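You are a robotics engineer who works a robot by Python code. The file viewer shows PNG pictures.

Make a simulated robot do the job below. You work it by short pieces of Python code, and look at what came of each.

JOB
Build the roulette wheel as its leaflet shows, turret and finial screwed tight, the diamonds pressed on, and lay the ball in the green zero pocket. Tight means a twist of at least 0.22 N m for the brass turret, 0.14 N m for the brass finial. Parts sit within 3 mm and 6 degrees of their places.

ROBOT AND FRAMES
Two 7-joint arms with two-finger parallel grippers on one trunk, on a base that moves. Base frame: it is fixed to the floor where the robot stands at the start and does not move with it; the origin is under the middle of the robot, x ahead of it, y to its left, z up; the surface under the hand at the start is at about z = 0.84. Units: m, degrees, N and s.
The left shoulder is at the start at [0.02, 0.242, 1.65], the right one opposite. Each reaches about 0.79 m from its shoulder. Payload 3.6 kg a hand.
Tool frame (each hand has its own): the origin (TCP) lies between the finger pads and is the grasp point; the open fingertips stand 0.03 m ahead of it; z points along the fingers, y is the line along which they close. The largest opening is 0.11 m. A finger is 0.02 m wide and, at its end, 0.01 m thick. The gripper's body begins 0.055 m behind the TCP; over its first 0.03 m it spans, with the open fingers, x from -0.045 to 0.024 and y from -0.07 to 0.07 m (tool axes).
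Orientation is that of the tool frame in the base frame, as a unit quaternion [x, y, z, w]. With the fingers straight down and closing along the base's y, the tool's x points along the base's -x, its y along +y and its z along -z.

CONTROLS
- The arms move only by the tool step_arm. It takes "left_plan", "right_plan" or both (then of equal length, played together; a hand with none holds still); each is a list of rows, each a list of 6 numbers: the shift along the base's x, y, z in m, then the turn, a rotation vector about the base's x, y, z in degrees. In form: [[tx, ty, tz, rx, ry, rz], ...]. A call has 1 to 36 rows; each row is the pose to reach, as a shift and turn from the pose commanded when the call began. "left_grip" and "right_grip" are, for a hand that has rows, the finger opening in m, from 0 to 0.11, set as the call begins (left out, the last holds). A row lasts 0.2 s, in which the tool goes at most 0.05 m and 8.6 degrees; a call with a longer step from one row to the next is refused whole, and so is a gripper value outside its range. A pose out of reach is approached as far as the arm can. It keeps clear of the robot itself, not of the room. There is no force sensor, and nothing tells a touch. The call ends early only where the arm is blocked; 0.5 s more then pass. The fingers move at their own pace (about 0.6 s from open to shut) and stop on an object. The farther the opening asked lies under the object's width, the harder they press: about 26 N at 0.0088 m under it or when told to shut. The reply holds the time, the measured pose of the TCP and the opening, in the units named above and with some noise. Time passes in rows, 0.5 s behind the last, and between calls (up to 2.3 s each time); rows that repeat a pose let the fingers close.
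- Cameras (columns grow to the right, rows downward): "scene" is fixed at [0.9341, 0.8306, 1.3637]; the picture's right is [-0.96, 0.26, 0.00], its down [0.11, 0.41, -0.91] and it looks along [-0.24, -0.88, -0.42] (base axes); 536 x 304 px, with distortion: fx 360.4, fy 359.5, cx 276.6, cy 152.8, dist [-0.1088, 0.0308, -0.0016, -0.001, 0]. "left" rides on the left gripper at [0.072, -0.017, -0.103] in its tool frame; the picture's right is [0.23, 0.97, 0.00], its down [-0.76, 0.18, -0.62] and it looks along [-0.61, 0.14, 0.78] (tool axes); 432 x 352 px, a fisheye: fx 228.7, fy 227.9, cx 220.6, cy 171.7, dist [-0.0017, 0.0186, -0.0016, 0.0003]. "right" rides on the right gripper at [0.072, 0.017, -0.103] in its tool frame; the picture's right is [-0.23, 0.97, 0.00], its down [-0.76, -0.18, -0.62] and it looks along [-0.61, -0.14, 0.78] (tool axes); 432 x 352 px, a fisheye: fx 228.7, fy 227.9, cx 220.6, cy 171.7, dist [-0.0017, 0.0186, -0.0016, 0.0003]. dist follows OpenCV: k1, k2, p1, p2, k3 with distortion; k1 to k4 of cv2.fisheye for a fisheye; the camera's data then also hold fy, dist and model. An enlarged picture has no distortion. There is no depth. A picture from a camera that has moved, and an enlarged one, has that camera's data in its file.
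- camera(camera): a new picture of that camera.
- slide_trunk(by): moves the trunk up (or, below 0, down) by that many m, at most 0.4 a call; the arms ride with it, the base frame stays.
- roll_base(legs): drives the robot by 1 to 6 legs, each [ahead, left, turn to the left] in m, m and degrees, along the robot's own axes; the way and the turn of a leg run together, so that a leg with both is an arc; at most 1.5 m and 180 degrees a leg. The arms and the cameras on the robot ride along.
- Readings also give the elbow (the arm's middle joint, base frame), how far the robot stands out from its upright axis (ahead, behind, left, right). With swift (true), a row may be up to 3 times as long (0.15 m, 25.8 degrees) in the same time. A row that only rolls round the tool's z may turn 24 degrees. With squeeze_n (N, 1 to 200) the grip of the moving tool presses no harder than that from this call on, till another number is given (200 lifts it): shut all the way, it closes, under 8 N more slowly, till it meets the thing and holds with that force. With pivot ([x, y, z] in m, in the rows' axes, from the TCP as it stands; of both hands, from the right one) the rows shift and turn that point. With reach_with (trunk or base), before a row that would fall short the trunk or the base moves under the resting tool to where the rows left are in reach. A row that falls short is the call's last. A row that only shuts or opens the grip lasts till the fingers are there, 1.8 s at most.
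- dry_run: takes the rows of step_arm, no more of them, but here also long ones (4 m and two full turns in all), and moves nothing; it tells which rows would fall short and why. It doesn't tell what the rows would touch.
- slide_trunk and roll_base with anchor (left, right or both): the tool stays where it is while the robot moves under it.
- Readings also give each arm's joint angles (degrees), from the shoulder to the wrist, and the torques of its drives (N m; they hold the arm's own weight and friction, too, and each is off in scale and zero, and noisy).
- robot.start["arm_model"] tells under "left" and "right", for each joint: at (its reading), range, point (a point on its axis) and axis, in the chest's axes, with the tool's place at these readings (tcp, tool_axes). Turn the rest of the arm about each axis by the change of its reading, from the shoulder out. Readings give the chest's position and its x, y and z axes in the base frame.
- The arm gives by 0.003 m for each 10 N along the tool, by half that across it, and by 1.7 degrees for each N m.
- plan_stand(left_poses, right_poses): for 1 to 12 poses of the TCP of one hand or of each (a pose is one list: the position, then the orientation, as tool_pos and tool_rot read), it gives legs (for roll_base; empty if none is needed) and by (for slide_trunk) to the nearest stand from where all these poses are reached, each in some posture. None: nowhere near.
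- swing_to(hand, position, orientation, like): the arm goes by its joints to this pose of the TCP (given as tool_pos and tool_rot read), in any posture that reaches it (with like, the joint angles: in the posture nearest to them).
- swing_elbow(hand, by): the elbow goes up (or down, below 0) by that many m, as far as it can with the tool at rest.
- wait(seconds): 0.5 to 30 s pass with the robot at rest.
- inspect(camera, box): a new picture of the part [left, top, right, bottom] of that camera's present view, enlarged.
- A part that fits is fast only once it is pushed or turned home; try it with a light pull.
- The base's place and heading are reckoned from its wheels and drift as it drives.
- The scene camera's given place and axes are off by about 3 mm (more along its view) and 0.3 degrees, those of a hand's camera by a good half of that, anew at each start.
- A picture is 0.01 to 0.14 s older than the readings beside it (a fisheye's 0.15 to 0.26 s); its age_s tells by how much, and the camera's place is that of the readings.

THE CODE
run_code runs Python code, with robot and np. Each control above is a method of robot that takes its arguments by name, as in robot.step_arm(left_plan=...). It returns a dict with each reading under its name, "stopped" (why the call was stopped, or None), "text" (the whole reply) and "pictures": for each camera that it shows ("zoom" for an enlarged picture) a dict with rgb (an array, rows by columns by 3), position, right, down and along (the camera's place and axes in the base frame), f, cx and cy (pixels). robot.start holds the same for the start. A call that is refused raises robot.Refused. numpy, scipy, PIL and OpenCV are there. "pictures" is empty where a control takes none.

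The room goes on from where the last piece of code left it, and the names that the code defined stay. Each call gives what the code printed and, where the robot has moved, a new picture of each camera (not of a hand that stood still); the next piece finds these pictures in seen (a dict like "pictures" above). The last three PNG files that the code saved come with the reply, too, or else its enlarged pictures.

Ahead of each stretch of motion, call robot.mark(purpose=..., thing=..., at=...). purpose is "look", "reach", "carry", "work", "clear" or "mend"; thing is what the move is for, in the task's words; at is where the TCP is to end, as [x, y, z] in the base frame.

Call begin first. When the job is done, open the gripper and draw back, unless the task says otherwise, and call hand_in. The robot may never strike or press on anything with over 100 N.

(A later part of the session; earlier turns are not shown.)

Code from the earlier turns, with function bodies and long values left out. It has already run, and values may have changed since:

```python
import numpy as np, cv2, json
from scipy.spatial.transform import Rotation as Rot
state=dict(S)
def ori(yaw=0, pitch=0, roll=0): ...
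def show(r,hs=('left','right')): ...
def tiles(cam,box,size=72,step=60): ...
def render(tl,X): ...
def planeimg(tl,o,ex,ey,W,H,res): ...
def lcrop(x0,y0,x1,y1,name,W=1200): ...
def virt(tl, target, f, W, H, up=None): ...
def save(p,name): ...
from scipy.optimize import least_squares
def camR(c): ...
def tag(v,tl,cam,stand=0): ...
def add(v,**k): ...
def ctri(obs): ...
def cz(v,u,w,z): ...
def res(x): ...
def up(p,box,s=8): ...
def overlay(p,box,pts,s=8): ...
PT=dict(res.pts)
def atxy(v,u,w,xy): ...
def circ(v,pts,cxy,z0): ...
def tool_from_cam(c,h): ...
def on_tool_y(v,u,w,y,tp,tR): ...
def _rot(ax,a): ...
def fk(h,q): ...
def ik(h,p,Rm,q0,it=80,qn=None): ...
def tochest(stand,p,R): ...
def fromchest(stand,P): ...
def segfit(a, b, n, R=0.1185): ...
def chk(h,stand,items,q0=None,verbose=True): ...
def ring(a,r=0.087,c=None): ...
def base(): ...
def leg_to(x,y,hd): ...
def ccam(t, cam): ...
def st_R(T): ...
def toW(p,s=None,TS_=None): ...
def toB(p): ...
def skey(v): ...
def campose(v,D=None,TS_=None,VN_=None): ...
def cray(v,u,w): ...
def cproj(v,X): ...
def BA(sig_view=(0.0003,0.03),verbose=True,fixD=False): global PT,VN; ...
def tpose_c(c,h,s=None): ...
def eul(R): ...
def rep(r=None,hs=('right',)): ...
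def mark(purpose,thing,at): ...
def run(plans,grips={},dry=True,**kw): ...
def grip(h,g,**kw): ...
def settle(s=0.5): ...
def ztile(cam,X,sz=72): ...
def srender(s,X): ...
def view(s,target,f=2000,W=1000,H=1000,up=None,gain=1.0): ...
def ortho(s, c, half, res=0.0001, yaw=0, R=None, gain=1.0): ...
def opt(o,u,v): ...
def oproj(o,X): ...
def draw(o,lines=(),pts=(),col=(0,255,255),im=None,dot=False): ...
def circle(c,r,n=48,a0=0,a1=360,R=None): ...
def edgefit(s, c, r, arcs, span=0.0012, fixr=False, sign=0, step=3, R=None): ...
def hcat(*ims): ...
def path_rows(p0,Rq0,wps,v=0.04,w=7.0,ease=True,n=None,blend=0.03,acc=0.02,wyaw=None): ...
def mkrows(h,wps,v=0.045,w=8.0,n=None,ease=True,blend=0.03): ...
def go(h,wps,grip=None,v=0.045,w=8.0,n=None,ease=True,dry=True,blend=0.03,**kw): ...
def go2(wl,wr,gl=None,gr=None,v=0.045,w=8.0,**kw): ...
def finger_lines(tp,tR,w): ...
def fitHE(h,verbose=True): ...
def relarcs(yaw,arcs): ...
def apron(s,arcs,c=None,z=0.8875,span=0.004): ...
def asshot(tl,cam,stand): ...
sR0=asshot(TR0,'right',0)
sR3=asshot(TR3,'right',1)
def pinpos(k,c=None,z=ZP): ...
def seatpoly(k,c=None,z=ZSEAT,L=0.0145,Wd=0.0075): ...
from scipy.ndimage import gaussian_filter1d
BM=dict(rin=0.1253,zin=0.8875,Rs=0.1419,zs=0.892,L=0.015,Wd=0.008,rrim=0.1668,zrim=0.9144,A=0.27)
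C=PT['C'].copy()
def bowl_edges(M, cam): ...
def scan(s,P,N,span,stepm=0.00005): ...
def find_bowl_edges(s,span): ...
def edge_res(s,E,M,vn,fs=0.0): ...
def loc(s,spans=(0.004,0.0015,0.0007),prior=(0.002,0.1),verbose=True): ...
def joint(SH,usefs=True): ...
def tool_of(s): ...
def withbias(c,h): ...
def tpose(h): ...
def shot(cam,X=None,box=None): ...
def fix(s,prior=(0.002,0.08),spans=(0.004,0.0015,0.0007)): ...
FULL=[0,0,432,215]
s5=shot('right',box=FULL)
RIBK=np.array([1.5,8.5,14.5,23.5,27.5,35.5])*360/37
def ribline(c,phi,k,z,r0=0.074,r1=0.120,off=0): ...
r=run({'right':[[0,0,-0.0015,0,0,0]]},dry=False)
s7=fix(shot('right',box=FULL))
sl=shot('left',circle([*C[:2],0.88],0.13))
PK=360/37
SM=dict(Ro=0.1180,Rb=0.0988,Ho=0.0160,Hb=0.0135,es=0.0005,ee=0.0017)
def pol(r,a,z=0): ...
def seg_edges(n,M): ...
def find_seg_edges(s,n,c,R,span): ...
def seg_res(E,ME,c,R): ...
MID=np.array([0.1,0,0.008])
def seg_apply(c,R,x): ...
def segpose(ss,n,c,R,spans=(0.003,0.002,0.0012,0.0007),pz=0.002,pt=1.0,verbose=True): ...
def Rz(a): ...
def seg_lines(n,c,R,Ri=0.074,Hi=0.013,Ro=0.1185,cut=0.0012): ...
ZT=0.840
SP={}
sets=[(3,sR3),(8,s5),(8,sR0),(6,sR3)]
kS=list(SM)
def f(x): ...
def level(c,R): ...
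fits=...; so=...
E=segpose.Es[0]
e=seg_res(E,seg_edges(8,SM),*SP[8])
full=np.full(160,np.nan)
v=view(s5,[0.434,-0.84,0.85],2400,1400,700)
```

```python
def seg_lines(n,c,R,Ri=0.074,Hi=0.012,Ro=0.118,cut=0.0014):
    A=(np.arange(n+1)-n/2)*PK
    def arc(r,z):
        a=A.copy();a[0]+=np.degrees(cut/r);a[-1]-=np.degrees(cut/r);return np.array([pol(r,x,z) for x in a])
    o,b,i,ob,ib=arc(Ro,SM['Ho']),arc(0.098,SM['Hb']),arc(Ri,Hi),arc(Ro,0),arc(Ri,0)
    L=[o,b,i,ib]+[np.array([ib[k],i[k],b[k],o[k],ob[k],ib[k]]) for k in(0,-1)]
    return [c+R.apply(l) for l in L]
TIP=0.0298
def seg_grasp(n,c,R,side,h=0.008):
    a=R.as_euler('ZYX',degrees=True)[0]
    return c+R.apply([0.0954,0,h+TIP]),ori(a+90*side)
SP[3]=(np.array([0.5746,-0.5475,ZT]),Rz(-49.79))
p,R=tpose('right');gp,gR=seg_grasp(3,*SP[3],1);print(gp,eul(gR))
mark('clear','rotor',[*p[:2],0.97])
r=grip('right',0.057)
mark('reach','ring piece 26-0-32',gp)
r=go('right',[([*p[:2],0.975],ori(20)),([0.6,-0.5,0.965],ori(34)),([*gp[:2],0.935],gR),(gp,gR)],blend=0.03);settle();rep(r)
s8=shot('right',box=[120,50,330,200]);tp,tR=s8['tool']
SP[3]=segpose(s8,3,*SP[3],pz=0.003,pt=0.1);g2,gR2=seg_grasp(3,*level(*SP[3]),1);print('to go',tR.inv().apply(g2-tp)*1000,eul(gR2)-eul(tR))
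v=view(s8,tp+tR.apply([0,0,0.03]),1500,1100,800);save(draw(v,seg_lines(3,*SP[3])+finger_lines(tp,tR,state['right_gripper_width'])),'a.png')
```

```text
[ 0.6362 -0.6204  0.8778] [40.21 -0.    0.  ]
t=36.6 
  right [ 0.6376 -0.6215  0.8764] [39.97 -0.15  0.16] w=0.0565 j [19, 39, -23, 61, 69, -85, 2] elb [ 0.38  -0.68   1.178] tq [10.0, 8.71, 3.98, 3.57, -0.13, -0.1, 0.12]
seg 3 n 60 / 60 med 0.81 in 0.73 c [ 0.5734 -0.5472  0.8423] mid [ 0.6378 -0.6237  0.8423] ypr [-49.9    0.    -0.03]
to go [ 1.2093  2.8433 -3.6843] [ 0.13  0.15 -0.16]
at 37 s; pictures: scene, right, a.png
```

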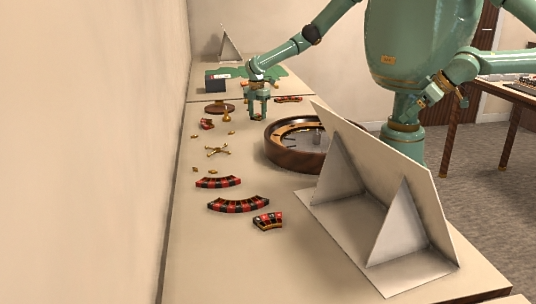

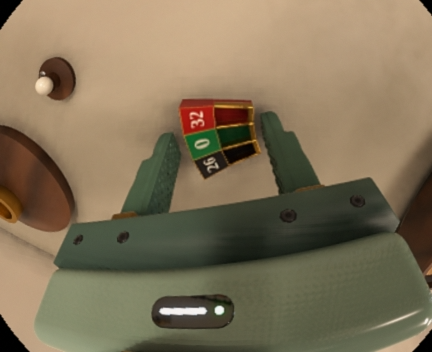

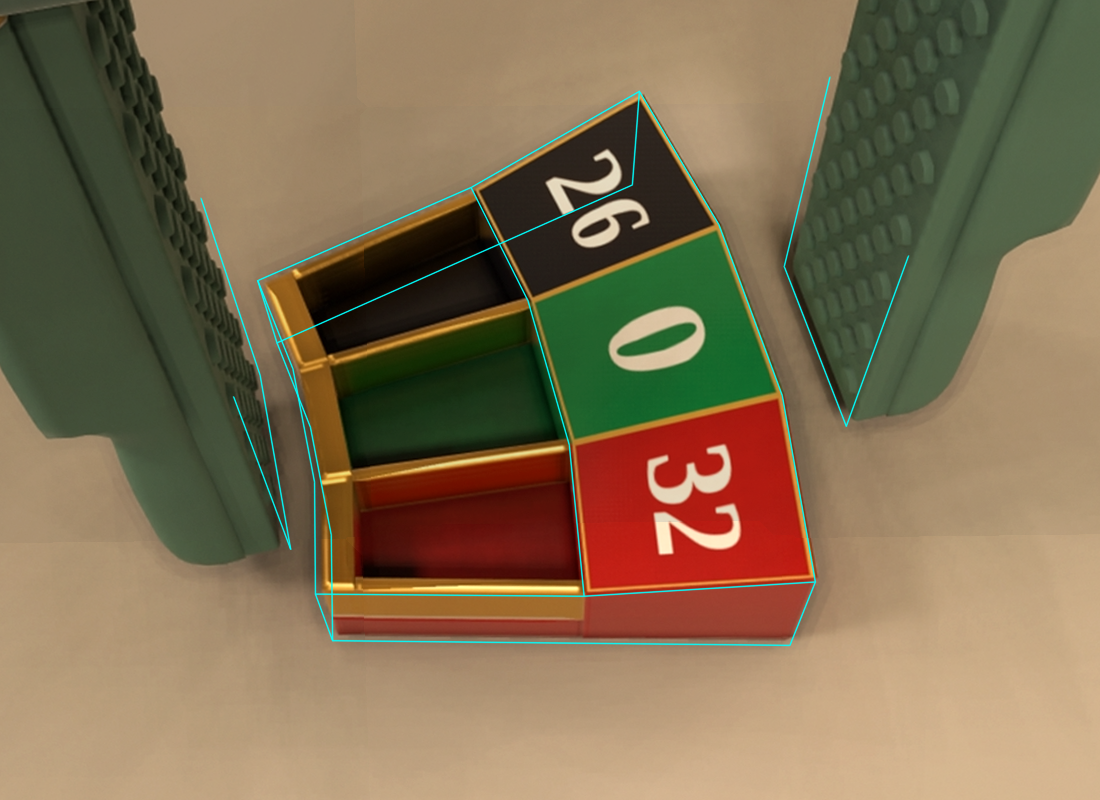

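```python
sets=[(3,sR3),(8,s5),(8,sR0),(6,sR3),(3,s8)]
def fM(x):
    M=dict(zip(kS,x[:6]));out=[]
    for j,(n,s,c_,R_,E) in enumerate(fits):
        y=x[6+6*j:12+6*j];c2,R2=seg_apply(c_,R_,y);out+=[seg_res(E,seg_edges(n,M),c2,R2),[((c2+R2.apply([0.1,0,0]))[2]-ZT)/0.0003],y[3:5]/np.radians(0.03)]
    return np.concatenate(out+[[(x[2]-0.016)/0.0001]])
for it in range(3):
    fits=[]
    for n,s in sets:
        c_,R_=segpose(s,n,*level(*SP[n]),pz=0.001,pt=0.002,verbose=it==2);fits.append((n,s,c_,R_,segpose.Es[0]))
    so=least_squares(fM,np.r_[[SM[k] for k in kS],np.zeros(6*len(fits))],x_scale=1e-3,loss='cauchy');print(dict(zip(kS,so.x[:6].round(5))))
    SM.update(dict(zip(kS,so.x[:6])))
for n,s,c_,R_,E in fits[1:2]+fits[-1:]:
    e=seg_res(E,seg_edges(n,SM),c_,R_);full=np.full(20*n,np.nan);full[E['i']]=e;print(full.reshape(n,20).round(1))
SP[3]=fits[-1][2:4]
P_,N_,T_=seg_edges(3,SM)
save(draw(v,seg_lines(3,*SP[3]),im=draw(v,[SP[3][0]+SP[3][1].apply(P_)],col=(255,0,255),dot=True)),'a.png')
```

```text
{'Ro': np.float64(0.11755), 'Rb': np.float64(0.09848), 'Ho': np.float64(0.01601), 'Hb': np.float64(0.01237), 'es': np.float64(0.00054), 'ee': np.float64(0.00198)}
{'Ro': np.float64(0.11755), 'Rb': np.float64(0.09849), 'Ho': np.float64(0.01601), 'Hb': np.float64(0.01236), 'es': np.float64(0.00054), 'ee': np.float64(0.00199)}
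seg 3 n 55 / 60 med 0.36 in 1.00 c [ 0.5742 -0.5473  0.8411] mid [ 0.6388 -0.6237  0.8411] ypr [-49.78   0.     0.  ]
seg 8 n 160 / 160 med 0.42 in 0.98 c [ 0.4407 -0.7465  0.842 ] mid [ 0.4323 -0.8461  0.842 ] ypr [-94.85  -0.    -0.  ]
seg 8 n 160 / 160 med 0.70 in 0.94 c [ 0.4417 -0.7477  0.8391] mid [ 0.4338 -0.8474  0.8391] ypr [-94.55   0.     0.  ]
seg 6 n 120 / 120 med 0.38 in 1.00 c [ 0.7653 -0.6034  0.8402] mid [ 0.8652 -0.5996  0.8402] ypr [ 2.18  0.   -0.  ]
seg 3 n 60 / 60 med 0.46 in 0.83 c [ 0.5738 -0.5472  0.8416] mid [ 0.6382 -0.6237  0.8416] ypr [-49.91  -0.    -0.  ]
{'Ro': np.float64(0.11755), 'Rb': np.float64(0.09849), 'Ho': np.float64(0.01601), 'Hb': np.float64(0.01236), 'es': np.float64(0.00054), 'ee': np.float64(0.00199)}
[[ 0.5  0.5 -2.5 -2.7 -2.5  1.4  1.2  1.1  0.8  0.7  0.2  0.  -0.  -0.  -0.3  0.7  0.8  0.5  0.5  0.4]
 [-0.  -0.1 -0.2 -0.2 -0.4  0.6  0.6  0.5  0.5  0.5  0.1 -0.  -0.1 -0.2 -0.3  0.8  0.8  0.7  0.8  0.8]
 [-0.4 -0.5 -0.6 -0.6 -0.7  0.5  0.5  0.5  0.5  0.5  0.1  0.1 -0.1 -0.2 -0.2  0.7  0.7  0.7  0.6  0.7]
 [-0.3 -0.4 -0.5 -0.6 -0.6  0.4  0.4  0.4  0.4  0.4 -0.2 -0.5 -0.6 -0.4 -0.7  0.4  0.4  0.4  0.4  0.4]
 [ 0.1  0.3  0.4 -0.   0.1  0.4  0.4  0.4  0.4  0.4 -0.4  0.9  0.8  0.7  0.7  0.4  0.4  0.4  0.4  0.4]
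 [ 1.9  1.3  1.4  1.3 -0.1  0.4  0.3  0.3  0.2  0.2 -0.4 -0.5  1.   0.9  0.9  0.3  0.5  0.3  0.5  0.4]
 [ 1.3  1.1  0.5 -0.3 -0.3  0.2  0.4  0.4  0.2  0.  -0.5 -0.5  1.1  1.1  1.   0.5  0.5  0.5  0.5  0.5]
 [ 0.7  0.8  0.6  0.1  0.1  0.   0.2  0.1  0.2  0.3 -0.1 -0.  -0.1 -0.2  0.2 -0.2 -0.1  0.   0.2  0.2]]
[[ 0.1  0.   0.  -0.  -0.1  1.6  0.7  0.4  0.1 -0.1  3.7  3.7  3.6  3.6  3.6  0.8  0.5  0.  -0.4 -0.7]
 [ 0.1  0.1  0.  -0.  -0.1 -0.4 -0.4 -0.4 -0.4 -0.4  1.1  1.   0.9  0.9  0.8  0.3  0.2  0.2  0.2  0.2]
 [ 2.6  2.5  2.5  2.5  2.3  0.4  0.5  0.7  1.   1.1 -0.6 -0.6 -0.7 -0.7 -0.8 -0.2  0.   0.2  0.4  0.7]]
at 37 s; pictures: a.png
```

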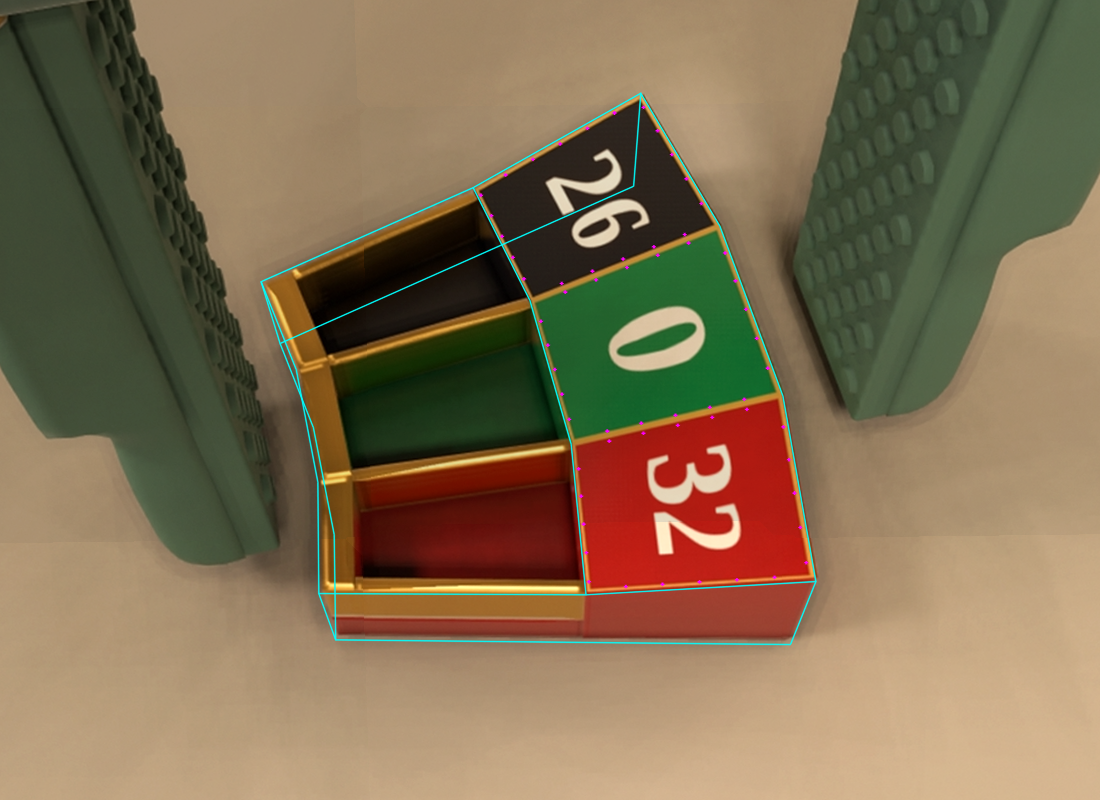

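```python
SM['es']=0.00045
def ribphi(s,phi,ks=range(6),z=0.8735,verbose=True):
    # rotor angle from the dark ribs, seen in shot s
    out=[];cp=campose(s)[0]
    for k in ks:
        a=phi+RIBK[k];d=pol(1,a);n=pol(1,a+90);rr=np.linspace(0.081,0.108,10);t=np.arange(-0.009,0.009,0.00005)
        im=srender(s,np.r_[C[:2],ZPL]+d*rr[:,None,None]+n*t[None,:,None]).astype(float)
        if im.sum(2).min()==0: continue
        L=im.mean(2);bg=np.median(L,axis=1)[:,None];lo=L.min(1)[:,None]
        if not((bg>70).all() and (lo<0.55*bg).all() and (np.median(im[...,0]-im[...,1],axis=1)>-2).all()): continue
        est=[]
        for j in range(len(rr)):
            m=L[j]<(0.62*bg[j]+0.38*lo[j]);k0=L[j].argmin();a0=k0;a1=k0
            while a0>0 and m[a0-1]:a0-=1
            while a1<len(t)-1 and m[a1+1]:a1+=1
            lat=(cp-np.r_[C[:2],ZPL])@n;sl_=abs(lat)/(cp[2]-ZPL)
            near=t[a1] if lat>0 else t[a0];est.append((near-np.sign(lat)*0.00075)/rr[j])
        out.append((k,round(phi+np.degrees(np.median(est)),2),round(np.degrees(np.std(est)),2)))
    if verbose: print('ribs',out)
    return out
ZPL=0.8715
ribphi(s7,96.5)
g2,gR2=seg_grasp(3,*level(*SP[3]),1)
mark('reach','ring piece 26-0-32',g2)
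r=go('right',[(g2,gR2)],n=1,dry=False);r=grip('right',0.0);settle();rep(r)
s9=shot('right',box=[150,70,290,200]);tp,tR=s9['tool']
c_,R_=segpose(s9,3,*SP[3],pz=0.003,pt=2)
def rel(tp,tR,c,R): return tR.inv().apply(c-tp),tR.inv()*R
def tool_for(c,R,ih):
    tR=R*ih[1].inv();return c-tR.apply(ih[0]),tR
IH=rel(tp,tR,c_,R_);print('fingertips over underside',(R_.inv().apply(tp+tR.apply([0,0,TIP])-c_))*1000)
sl=shot('left',circle([*C[:2],0.88],0.13));ribphi(sl,96.5)
v=view(s9,tp+tR.apply([0,0,0.03]),1500,1100,800);save(draw(v,seg_lines(3,c_,R_)),'a.png')
```

```text
ribs [(0, np.float64(96.96), np.float64(0.02)), (2, np.float64(96.79), np.float64(0.01)), (5, np.float64(96.99), np.float64(0.02))]
t=38.6 
  right [ 0.6353 -0.6206  0.8799] [40.07  0.05  0.13] w=0.0443 j [18, 39, -22, 63, 70, -86, 3] elb [ 0.375 -0.684  1.178] tq [10.47, 8.44, 4.14, 3.56, -0.11, -0.07, 0.05]
seg 3 n 60 / 60 med 0.33 in 1.00 c [ 0.5734 -0.5477  0.8414] mid [ 0.6373 -0.6246  0.8417] ypr [-50.28  -0.19  -0.45]
fingertips over underside [95.6494  0.9791  8.4495]
ribs []
at 39 s; pictures: scene, right, a.png
```

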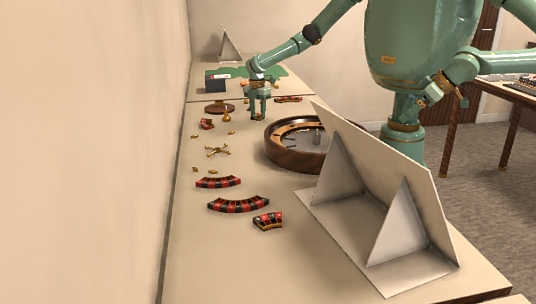

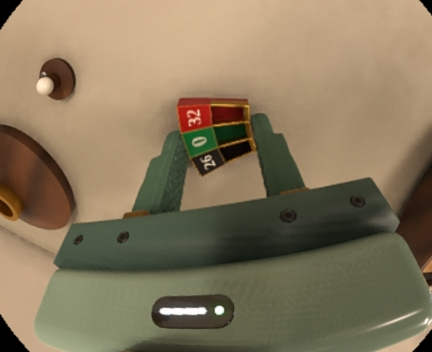

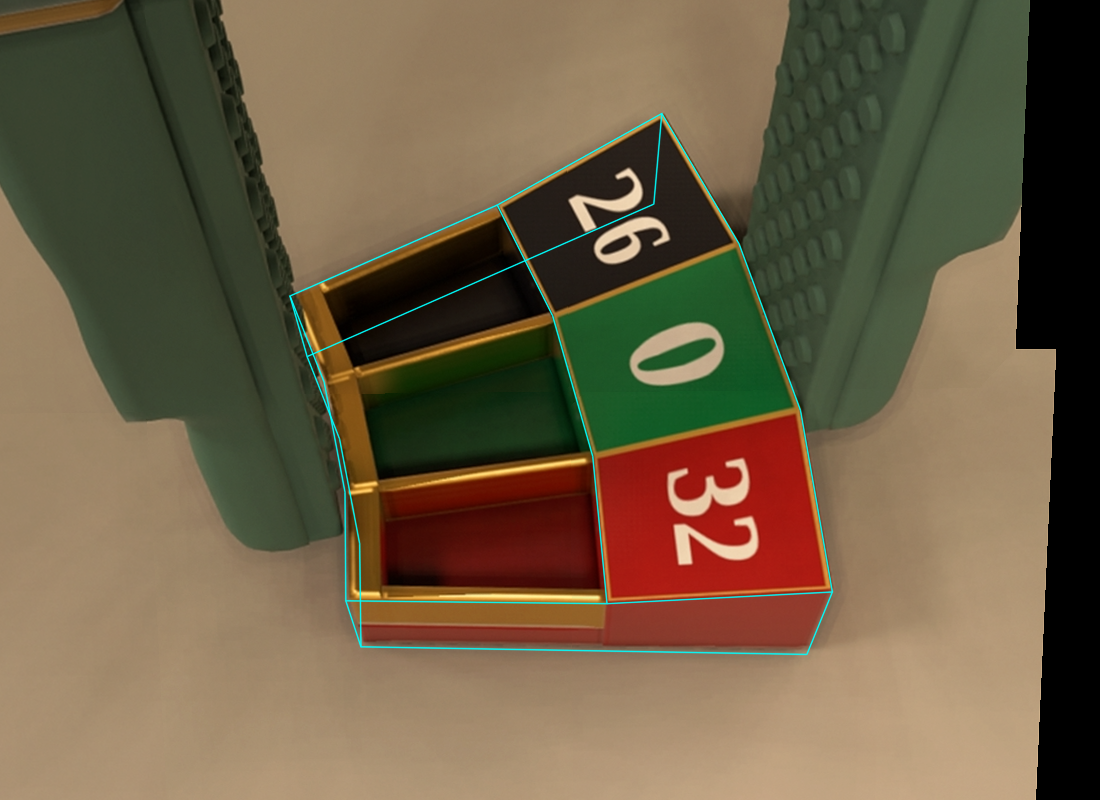

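```python
SREL={3:0,8:-5.5*PK,4:-11.5*PK,9:-18*PK,6:11.5*PK,7:5*PK}
def seg_xc(n): return 0.074*np.cos(np.radians(n*PK/2-1.08))
def seg_target(n,phi,gam,dz=0.0,out=0.0003):
    Ra=Rz(phi+SREL[n]);piv=np.array([seg_xc(n),0,0]);Rt=Rot.from_euler('y',-gam,degrees=True)
    return np.r_[C[:2],ZPL+dz]+Ra.apply(piv-Rt.apply(piv)+[out,0,0]),Ra*Rt
def seg_gamma(n,ih,clear=0.0013):
    for gam in np.arange(4,16,0.1):
        tp_,tR_=tool_for(*seg_target(n,0,gam),ih);tip=tp_+tR_.apply([0,0,TIP]);d=pol(1,SREL[n]);ty=tR_.apply([0,1,0]);ty=ty*np.sign(ty@d)
        k=(BM['rin']-(tip-np.r_[C[:2],0])@d)/(ty@d)
        if (tip+ty*k)[2]>=BM['zin']+clear: return round(gam,1)
PHI=96.9;GAM=seg_gamma(3,IH);print(GAM)
hp,hR=tool_for(*seg_target(3,PHI,GAM,0.018),IH);print(hp,eul(hR))
p,R=tpose('right')
mark('carry','ring piece 26-0-32',hp)
wps=[([*p[:2],0.955],R),([0.60,-0.40,0.985],ori(105)),([0.535,-0.18,0.978],ori(175,0,eul(hR)[2]*0.8)),([*hp[:2],hp[2]+0.02],hR),(hp,hR)]
rows=mkrows('right',wps,blend=0.04);print(len(rows))
r=run({'right':rows});settle();rep(r)
sA=fix(shot('right',box=FULL));sB=fix(shot('left',circle([*C[:2],0.9],0.17)))
tp,tR=sA['tool'];c0=tp+tR.apply(IH[0]);R0_=tR*IH[1]
c1,R1=segpose(sA,3,c0,R0_,pz=0.003,pt=2);ribphi(sA,PHI)
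def rib_lines(phi): 
    L=[]
    for k in range(6):
        L+=[ribline(C,phi,k,ZPL,0.076,0.12,0.00075),ribline(C,phi,k,ZPL,0.076,0.12,-0.00075),ribline(C,phi,k,ZPL+0.005,0.076,0.12)]
    return L
va=view(sA,c1+R1.apply(MID),1100,900,800,gain=1.2);vb=view(sB,c1+R1.apply(MID),3600,900,800,gain=1.2)
save(hcat(draw(va,seg_lines(3,c1,R1)+rib_lines(PHI)),draw(vb,seg_lines(3,c1,R1)+rib_lines(PHI))),'a.png')
```

```text
9.9
[ 0.5023 -0.1459  0.9313] [-172.67    0.43   -9.58]
24
t=44.3 
  right [ 0.5031 -0.1453  0.9326] [-172.87    0.31   -9.7 ] w=0.0443 j [40, 0, -62, 62, 64, -90, -90] elb [ 0.403 -0.443  1.173] tq [14.1, -3.76, 3.57, 4.82, -0.08, 0.04, 0.08]
loc right n [33, 38, 18] med 0.28 in 0.94 dW [-1.4456 -0.4555 -0.2301] rot [ 0.12 -0.06  0.2 ]
  tool [ 0.5014 -0.1466  0.9323] [-172.66    0.21   -9.8 ]
loc left n [152, 96, 56] med 0.32 in 0.99 dW [ 0.9143  0.8432 -0.8234] rot [-0.08 -0.01 -0.02]
  tool [ 0.2892 -0.0391  1.0392] [-44.69  39.87  -0.4 ]
seg 3 n 57 / 60 med 0.34 in 0.95 c [ 0.5124 -0.2335  0.8776] mid [ 0.501  -0.1358  0.8956] ypr [ 96.67 -10.39  -0.4 ]
ribs [(2, np.float64(97.17), np.float64(0.02)), (3, np.float64(98.31), np.float64(0.17))]
at 44 s; pictures: scene, right, a.png
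```

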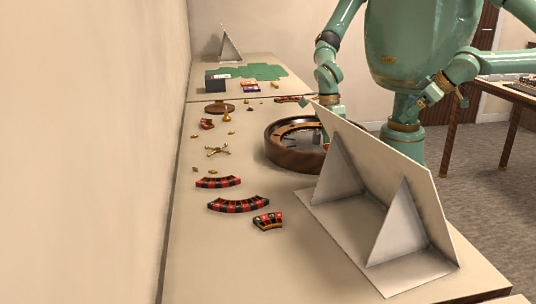

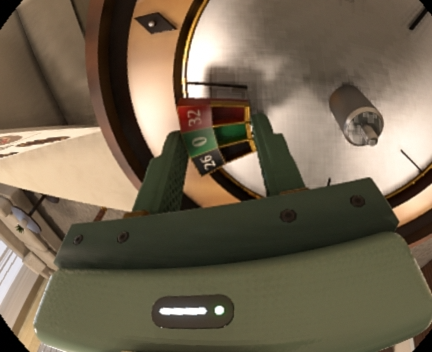

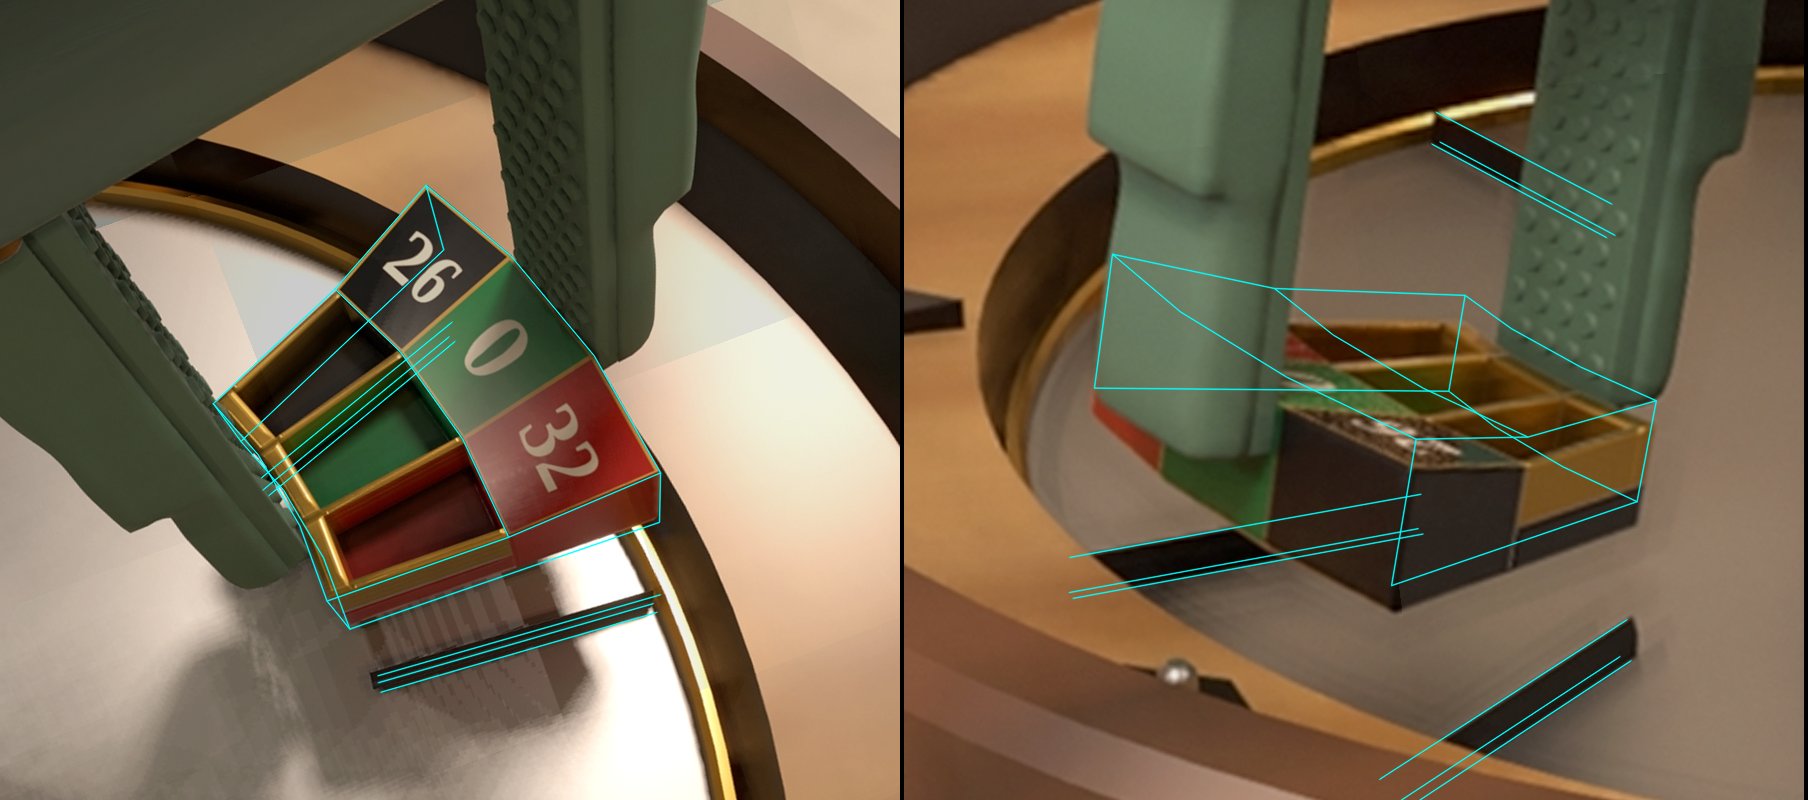

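```python
def finger_box(tp,tR,w):
    L=[]
    for sg in(1,-1):
        y0=sg*w/2;y1=sg*(w/2+0.01)
        L.append(tp+tR.apply([[0.01,y0,0.01],[0.01,y0,0.03],[-0.01,y0,0.03],[-0.01,y0,0.01]]));L.append(tp+tR.apply([[0.01,y1,0.01],[0.01,y1,0.03],[-0.01,y1,0.03],[-0.01,y1,0.01]]))
    return L
ss=fix(shot('scene',circle([*C[:2],0.9],0.17))) if False else shot('scene',circle([*C[:2],0.9],0.17))
loc(ss)
vs=view(ss,c1+R1.apply(MID)+[0,0,0.01],9000,700,800,gain=1.2)
save(hcat(draw(vb,finger_box(tp,tR,state['right_gripper_width'])),draw(vs,finger_box(tp,tR,state['right_gripper_width']))),'a.png')
o=ortho(sA,[*C[:2],ZPL],0.18,0.0003,yaw=0,gain=1.2)
P_,N_,K_=bowl_edges(BM,None)
save(draw(o,rib_lines(PHI),im=draw(o,[P_[sA['E']['i']],circle([*C[:2],ZPL],0.014,24),circle([*C[:2],ZPL+0.0385],0.012,24)],dot=True,col=(255,0,255))),'b.png')
print(state['left_tool_pos'],state['chest position'],state['chest axes'])
```

```text
loc scene n [70, 83, 25] med 0.12 in 1.00 dW [0.6833 2.3683 1.2222] rot [0.02 0.1  0.03]
[0.2912, -0.0345, 1.0396] [0.1198, -0.3121, 1.4092] [[0.942, 0.3349, -0.0214], [-0.335, 0.9422, -0.0001], [0.0201, 0.0073, 0.9998]]
at 44 s; pictures: a.png, b.png
```

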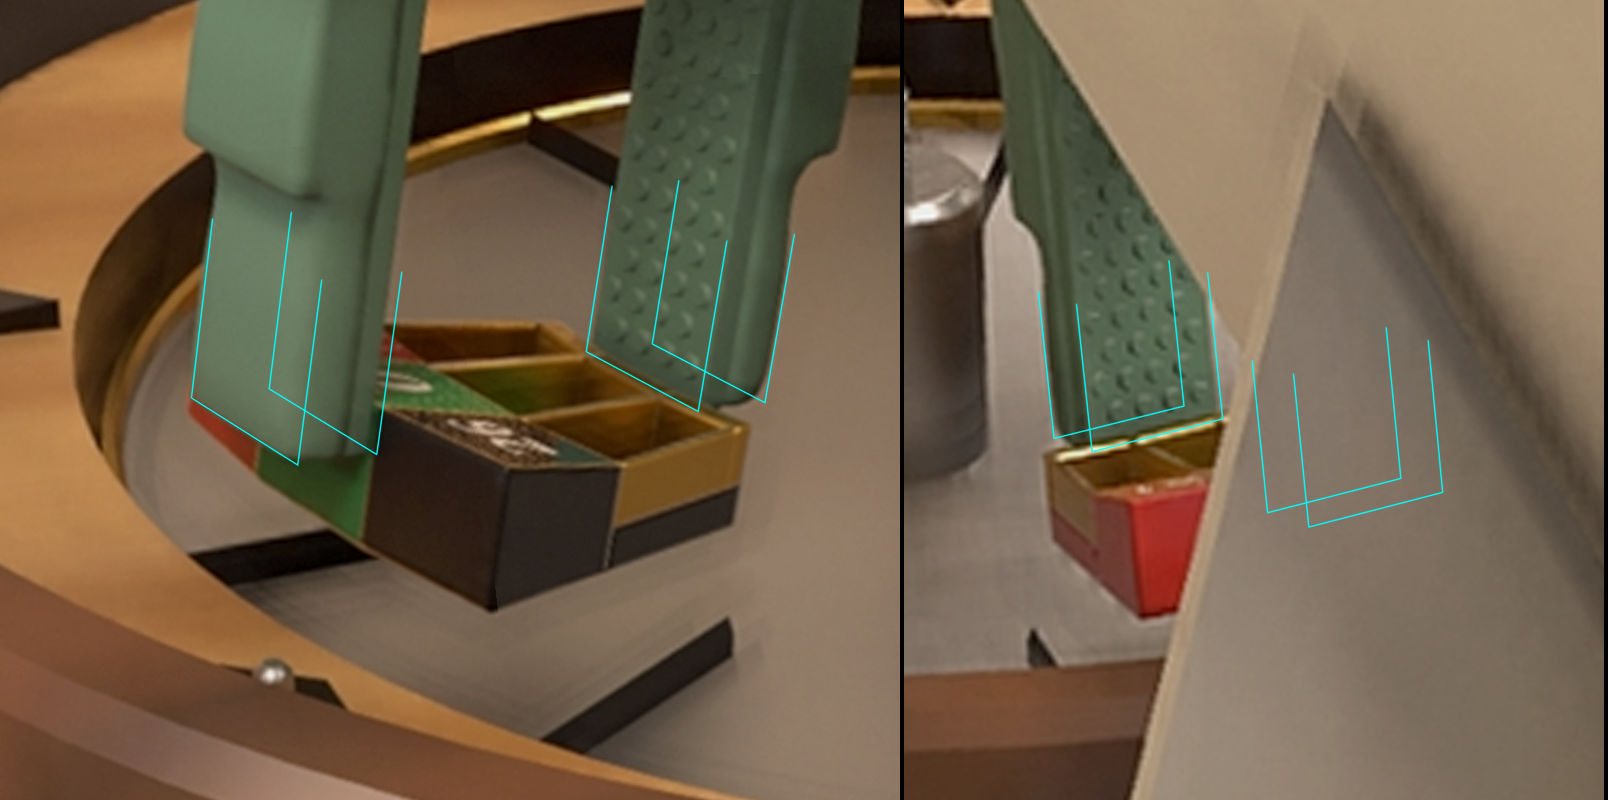

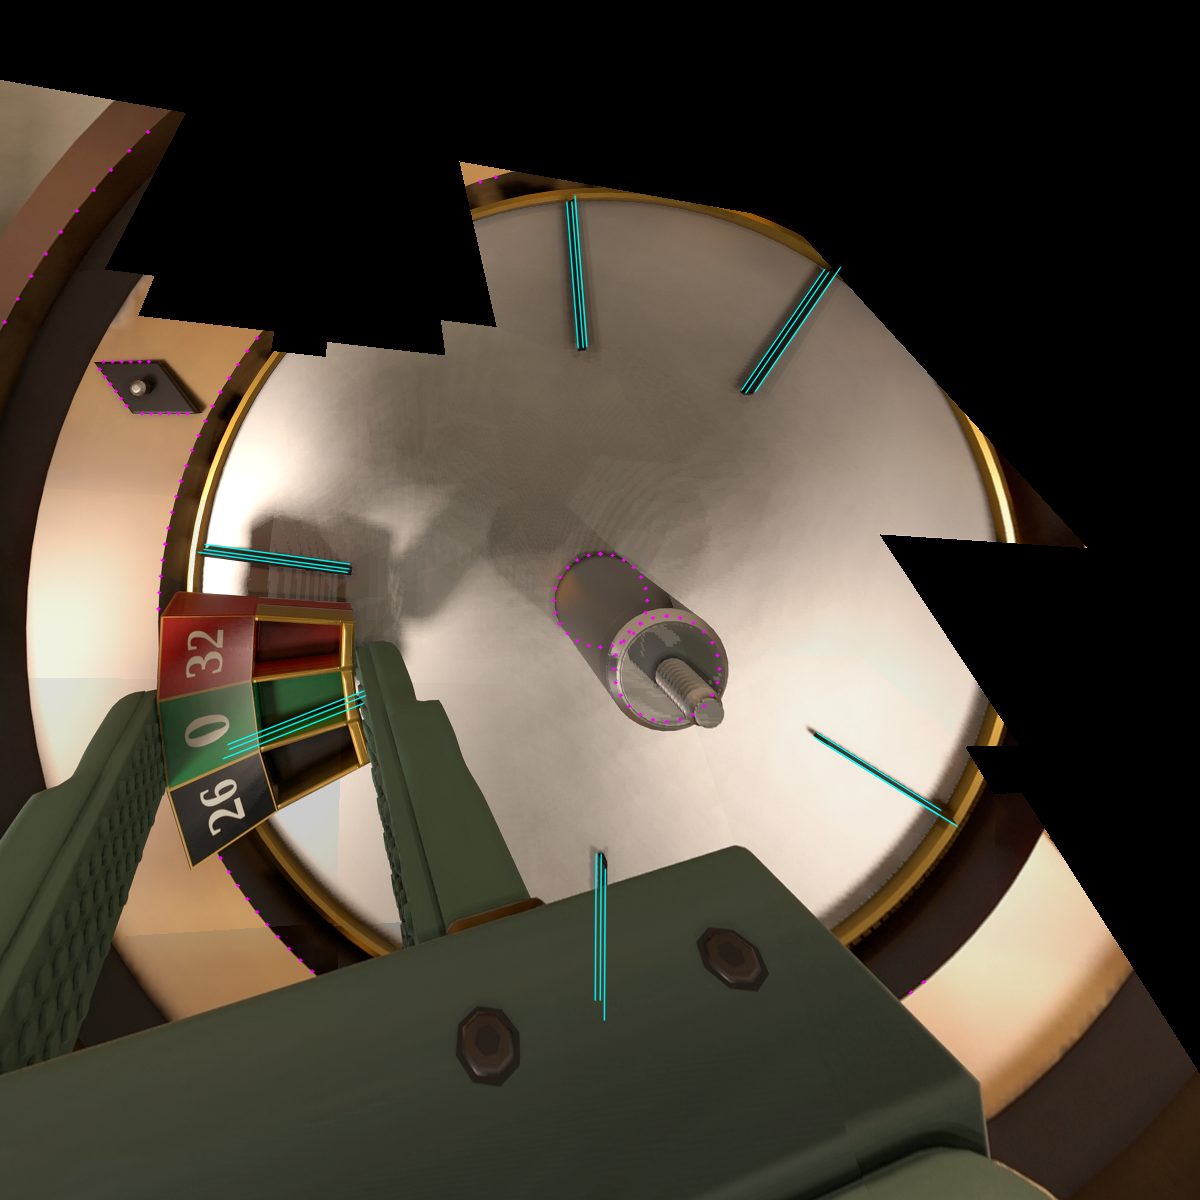

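```python
cs={'ot':((427,187),(511,469)),'bt':((339,291),(616,466)),'it':((217,403),(749,425))}
for k,(a,b) in cs.items():
    X,e=ctri([(va,*a),(vb,*b)]);print(k,X,e,'in model frame',R1.inv().apply(X-c1)*1000)
L=seg_lines(3,c1,R1);ot=L[0][-1]
va2=view(sA,ot,2600,900,900,gain=1.3);vb2=view(sB,c1+R1.apply([0.093,0.024,0.005]),6000,900,900,gain=1.5)
va2=view(sA,c1+R1.apply([0.097,0,0.01]),1900,900,900,gain=1.3)
save(hcat(va2['rgb'],vb2['rgb']),'a.png')
```

```text
ot [ 0.4697 -0.1268  0.9114] [0.0, 0.0] in model frame [115.2483  29.9588  13.4437]
bt [ 0.4773 -0.1442  0.9042] [0.0003, 0.0003] in model frame [96.0726 24.3988  9.6042]
it [ 0.486  -0.1665  0.9   ] [0.0002, 0.0002] in model frame [72.4924 18.4201  9.6332]
at 44 s; pictures: a.png
```

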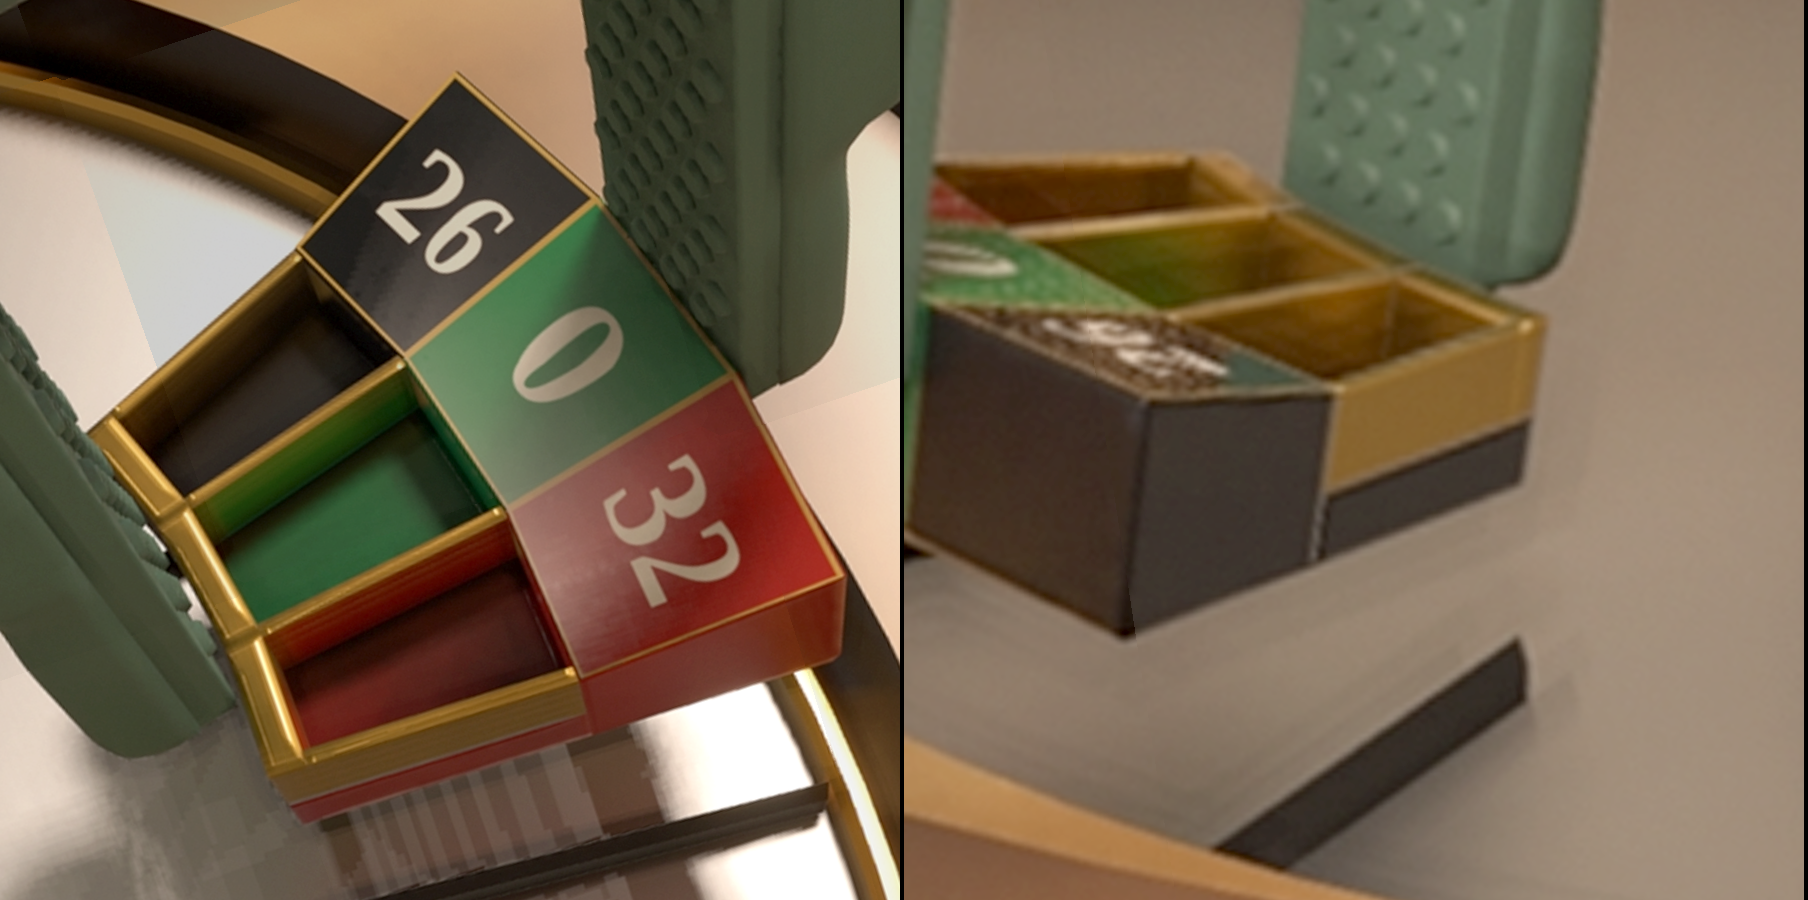

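```python
PM=dict(Ro=0.118,Rb=0.098,Ri=0.074,Ho=0.016,Hb=0.0122,Hi=0.012,cut=0.0013)
def corner(n,M,r,z,sg): return pol(M[r],sg*(n*PK/2-np.degrees(M['cut']/M[r])),M[z] if z else 0)
CO=[(va2,458,72,'Ro','Ho',1),(va2,297,246,'Rb','Hb',1),(va2,843,577,'Ro','Ho',-1),(va2,840,661,'Ro',None,-1),(va2,582,681,'Rb','Hb',-1),(va2,272,776,'Ri','Hi',-1),(va2,303,822,'Ri',None,-1),
    (vb2,242,402,'Ro','Ho',1),(vb2,226,637,'Ro',None,1),(vb2,428,393,'Rb','Hb',1),(vb2,410,561,'Rb',None,1),(vb2,643,317,'Ri','Hi',1),(vb2,618,481,'Ri',None,1)]
RAYS=[cray(v_,u,w) for v_,u,w,*_ in CO]
E1=find_seg_edges(sA,3,c1,R1,0.0007)
c8,R8=segpose(s5,8,*level(*SP[8]),pz=0.001,pt=0.002,verbose=False);E8=segpose.Es[0]
kP=list(PM)
def fJ(x,show=False):
    c2,R2=seg_apply(c1,R1,x[:6]);M=dict(zip(kP,x[6:13]));T=dict(Ro=M['Ro']-x[13],Rb=M['Rb']+x[14],Ho=M['Ho']-x[13]*0.19,Hb=M['Hb']+x[14]*0.19,es=x[15],ee=M['cut']+x[16])
    out=[seg_res(E1,seg_edges(3,T),c2,R2)*0.7]
    for (o_,d_),(v_,u,w,r_,z_,sg) in zip(RAYS,CO):
        X=c2+R2.apply(corner(3,M,r_,z_,sg))-o_;out.append((X-d_*(X@d_))/0.00015)
    out.append([(M['Ro']-0.118)/0.0003,(x[13]-0.0004)/0.0002,(x[14]-0.0004)/0.0002,(x[15]-0.0004)/0.0002,(x[16]-0.0004)/0.0002])
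    if show: print([round(float(np.linalg.norm(o)),1) for o in out[1:-1]],np.abs(out[0]).max());return c2,R2,M,T
    return np.concatenate(out)
so=least_squares(fJ,np.r_[np.zeros(6),[PM[k] for k in kP],[0.0004]*4],x_scale=1e-3,loss='soft_l1');c2,R2,M_,T_=fJ(so.x,True)
print({k:round(v*1000,2) for k,v in M_.items()},{k:round(v*1000,2) for k,v in T_.items()},so.x[:3]*1000,np.degrees(so.x[3:6]))
print('fingertips in piece frame',R2.inv().apply(tp+tR.apply([0,0,TIP])-c2)*1000)
```

```text
[0.8, 0.1, 0.8, 1.3, 1.6, 0.8, 1.8, 3.9, 3.7, 4.0, 0.5, 2.2, 1.8] 1.3161970076873613
{'Ro': np.float64(118.49), 'Rb': np.float64(98.46), 'Ri': np.float64(74.57), 'Ho': np.float64(15.81), 'Hb': np.float64(11.84), 'Hi': np.float64(11.54), 'cut': np.float64(1.35)} {'Ro': np.float64(118.09), 'Rb': np.float64(98.69), 'Ho': np.float64(15.73), 'Hb': np.float64(11.89), 'es': np.float64(0.39), 'ee': np.float64(1.6)} [-1.4466  0.3378 -1.9664] [-0.3825  0.0603 -0.0175]
fingertips in piece frame [95.5716 -0.4263 10.1841]
at 44 s; pictures: none, as the robot has not moved
```

```python
SMfar=dict(SM);SM.update(T_);PM=M_
def seg_lines(n,c,R):
    A=(np.arange(n+1)-n/2)*PK
    def arc(r,z):
        a=A.copy();a[0]+=np.degrees(PM['cut']/r);a[-1]-=np.degrees(PM['cut']/r);return np.array([pol(r,x,z) for x in a])
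    o,b,i,ob,ib=arc(PM['Ro'],PM['Ho']),arc(PM['Rb'],PM['Hb']),arc(PM['Ri'],PM['Hi']),arc(PM['Ro'],0),arc(PM['Ri'],0)
    L=[o,b,i,ib]+[np.array([ib[k],i[k],b[k],o[k],ob[k],ib[k]]) for k in(0,-1)]
    return [c+R.apply(l) for l in L]
def seg_target(n,phi,gam,dz=0.0,out=0.0):
    Ra=Rz(phi+SREL[n]);piv=np.array([seg_xc(n),0,0]);Rt=Rot.from_euler('y',-gam,degrees=True)
    return np.r_[C[:2],ZPL+dz]+Ra.apply(piv-Rt.apply(piv)+[out,0,0]),Ra*Rt
def seg_err(n,c,R,phi):
    # lowest corners in the sector's frame: radial shift, side shift, height (mm), and yaw
    Ra=Rz(phi+SREL[n]);o=[]
    for r_ in('Ri','Ro'):
        for sg in(-1,1):
            k=corner(n,PM,r_,None,sg);o.append(Ra.inv().apply(c+R.apply(k)-np.r_[C[:2],ZPL])-k)
    print('  corners off (in-,in+,out-,out+):',(np.array(o)*1000).round(1).tolist())
c2=c2+[0.0002*-1,0,-0.0003]
IH=rel(tp,tR,c2,R2);PHI=97.05;GAM=seg_gamma(3,IH);print(GAM)
gp,gR=tool_for(*seg_target(3,PHI,GAM,0.0007),IH)
mark('carry','ring piece 26-0-32',gp)
r=go('right',[(gp+[0,0,0.009],gR),(gp,gR)],v=0.008,blend=0.002);settle();rep(r);print(gp,eul(gR))
sA=fix(shot('right',box=FULL));sB=fix(shot('left',circle([*C[:2],0.9],0.17)))
tp,tR=sA['tool'];c1,R1=segpose(sA,3,tp+tR.apply(IH[0]),tR*IH[1],pz=0.0005,pt=0.5);ribphi(sA,PHI);seg_err(3,c1,R1,PHI)
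va=view(sA,c1+R1.apply(MID),1500,900,800,gain=1.2);vb=view(sB,c1+R1.apply(MID),4600,900,800,gain=1.3)
save(hcat(draw(va,seg_lines(3,c1,R1)+rib_lines(PHI)[15:]),draw(vb,seg_lines(3,c1,R1)+rib_lines(PHI)[:3])),'a.png')
```

```text
7.7
t=45.8 
  right [ 0.505  -0.1421  0.9146] [-171.76    0.54   -7.75] w=0.0443 j [41, -4, -63, 54, 63, -87, -94] elb [ 0.401 -0.423  1.179] tq [14.12, -3.74, 3.22, 4.61, -0.13, 0.03, 0.09]
[ 0.5036 -0.1448  0.9153] [-172.21    0.53   -7.49]
loc right n [46, 36, 12] med 0.21 in 0.98 dW [-2.0454 -2.4325  0.6636] rot [-0.06 -0.02  0.09]
  tool [ 0.5043 -0.1442  0.9155] [-171.87    0.6    -7.58]
loc left n [149, 85, 64] med 0.33 in 0.98 dW [ 1.0509  0.9808 -0.6732] rot [-0.08  0.01 -0.06]
  tool [ 0.2893 -0.039   1.0392] [-44.71  39.88  -0.42]
seg 3 n 60 / 60 med 0.36 in 1.00 c [ 0.515  -0.233   0.8628] mid [ 0.5022 -0.1347  0.8764] ypr [97.42 -7.8   0.2 ]
ribs [(2, np.float64(96.65), np.float64(0.02)), (3, np.float64(97.98), np.float64(0.19))]
  corners off (in-,in+,out-,out+): [[0.7, -1.0, 1.1], [0.5, -1.0, 1.2], [0.4, -0.7, 6.8], [-0.0, -0.7, 7.0]]
at 46 s; pictures: scene, right, a.png
```

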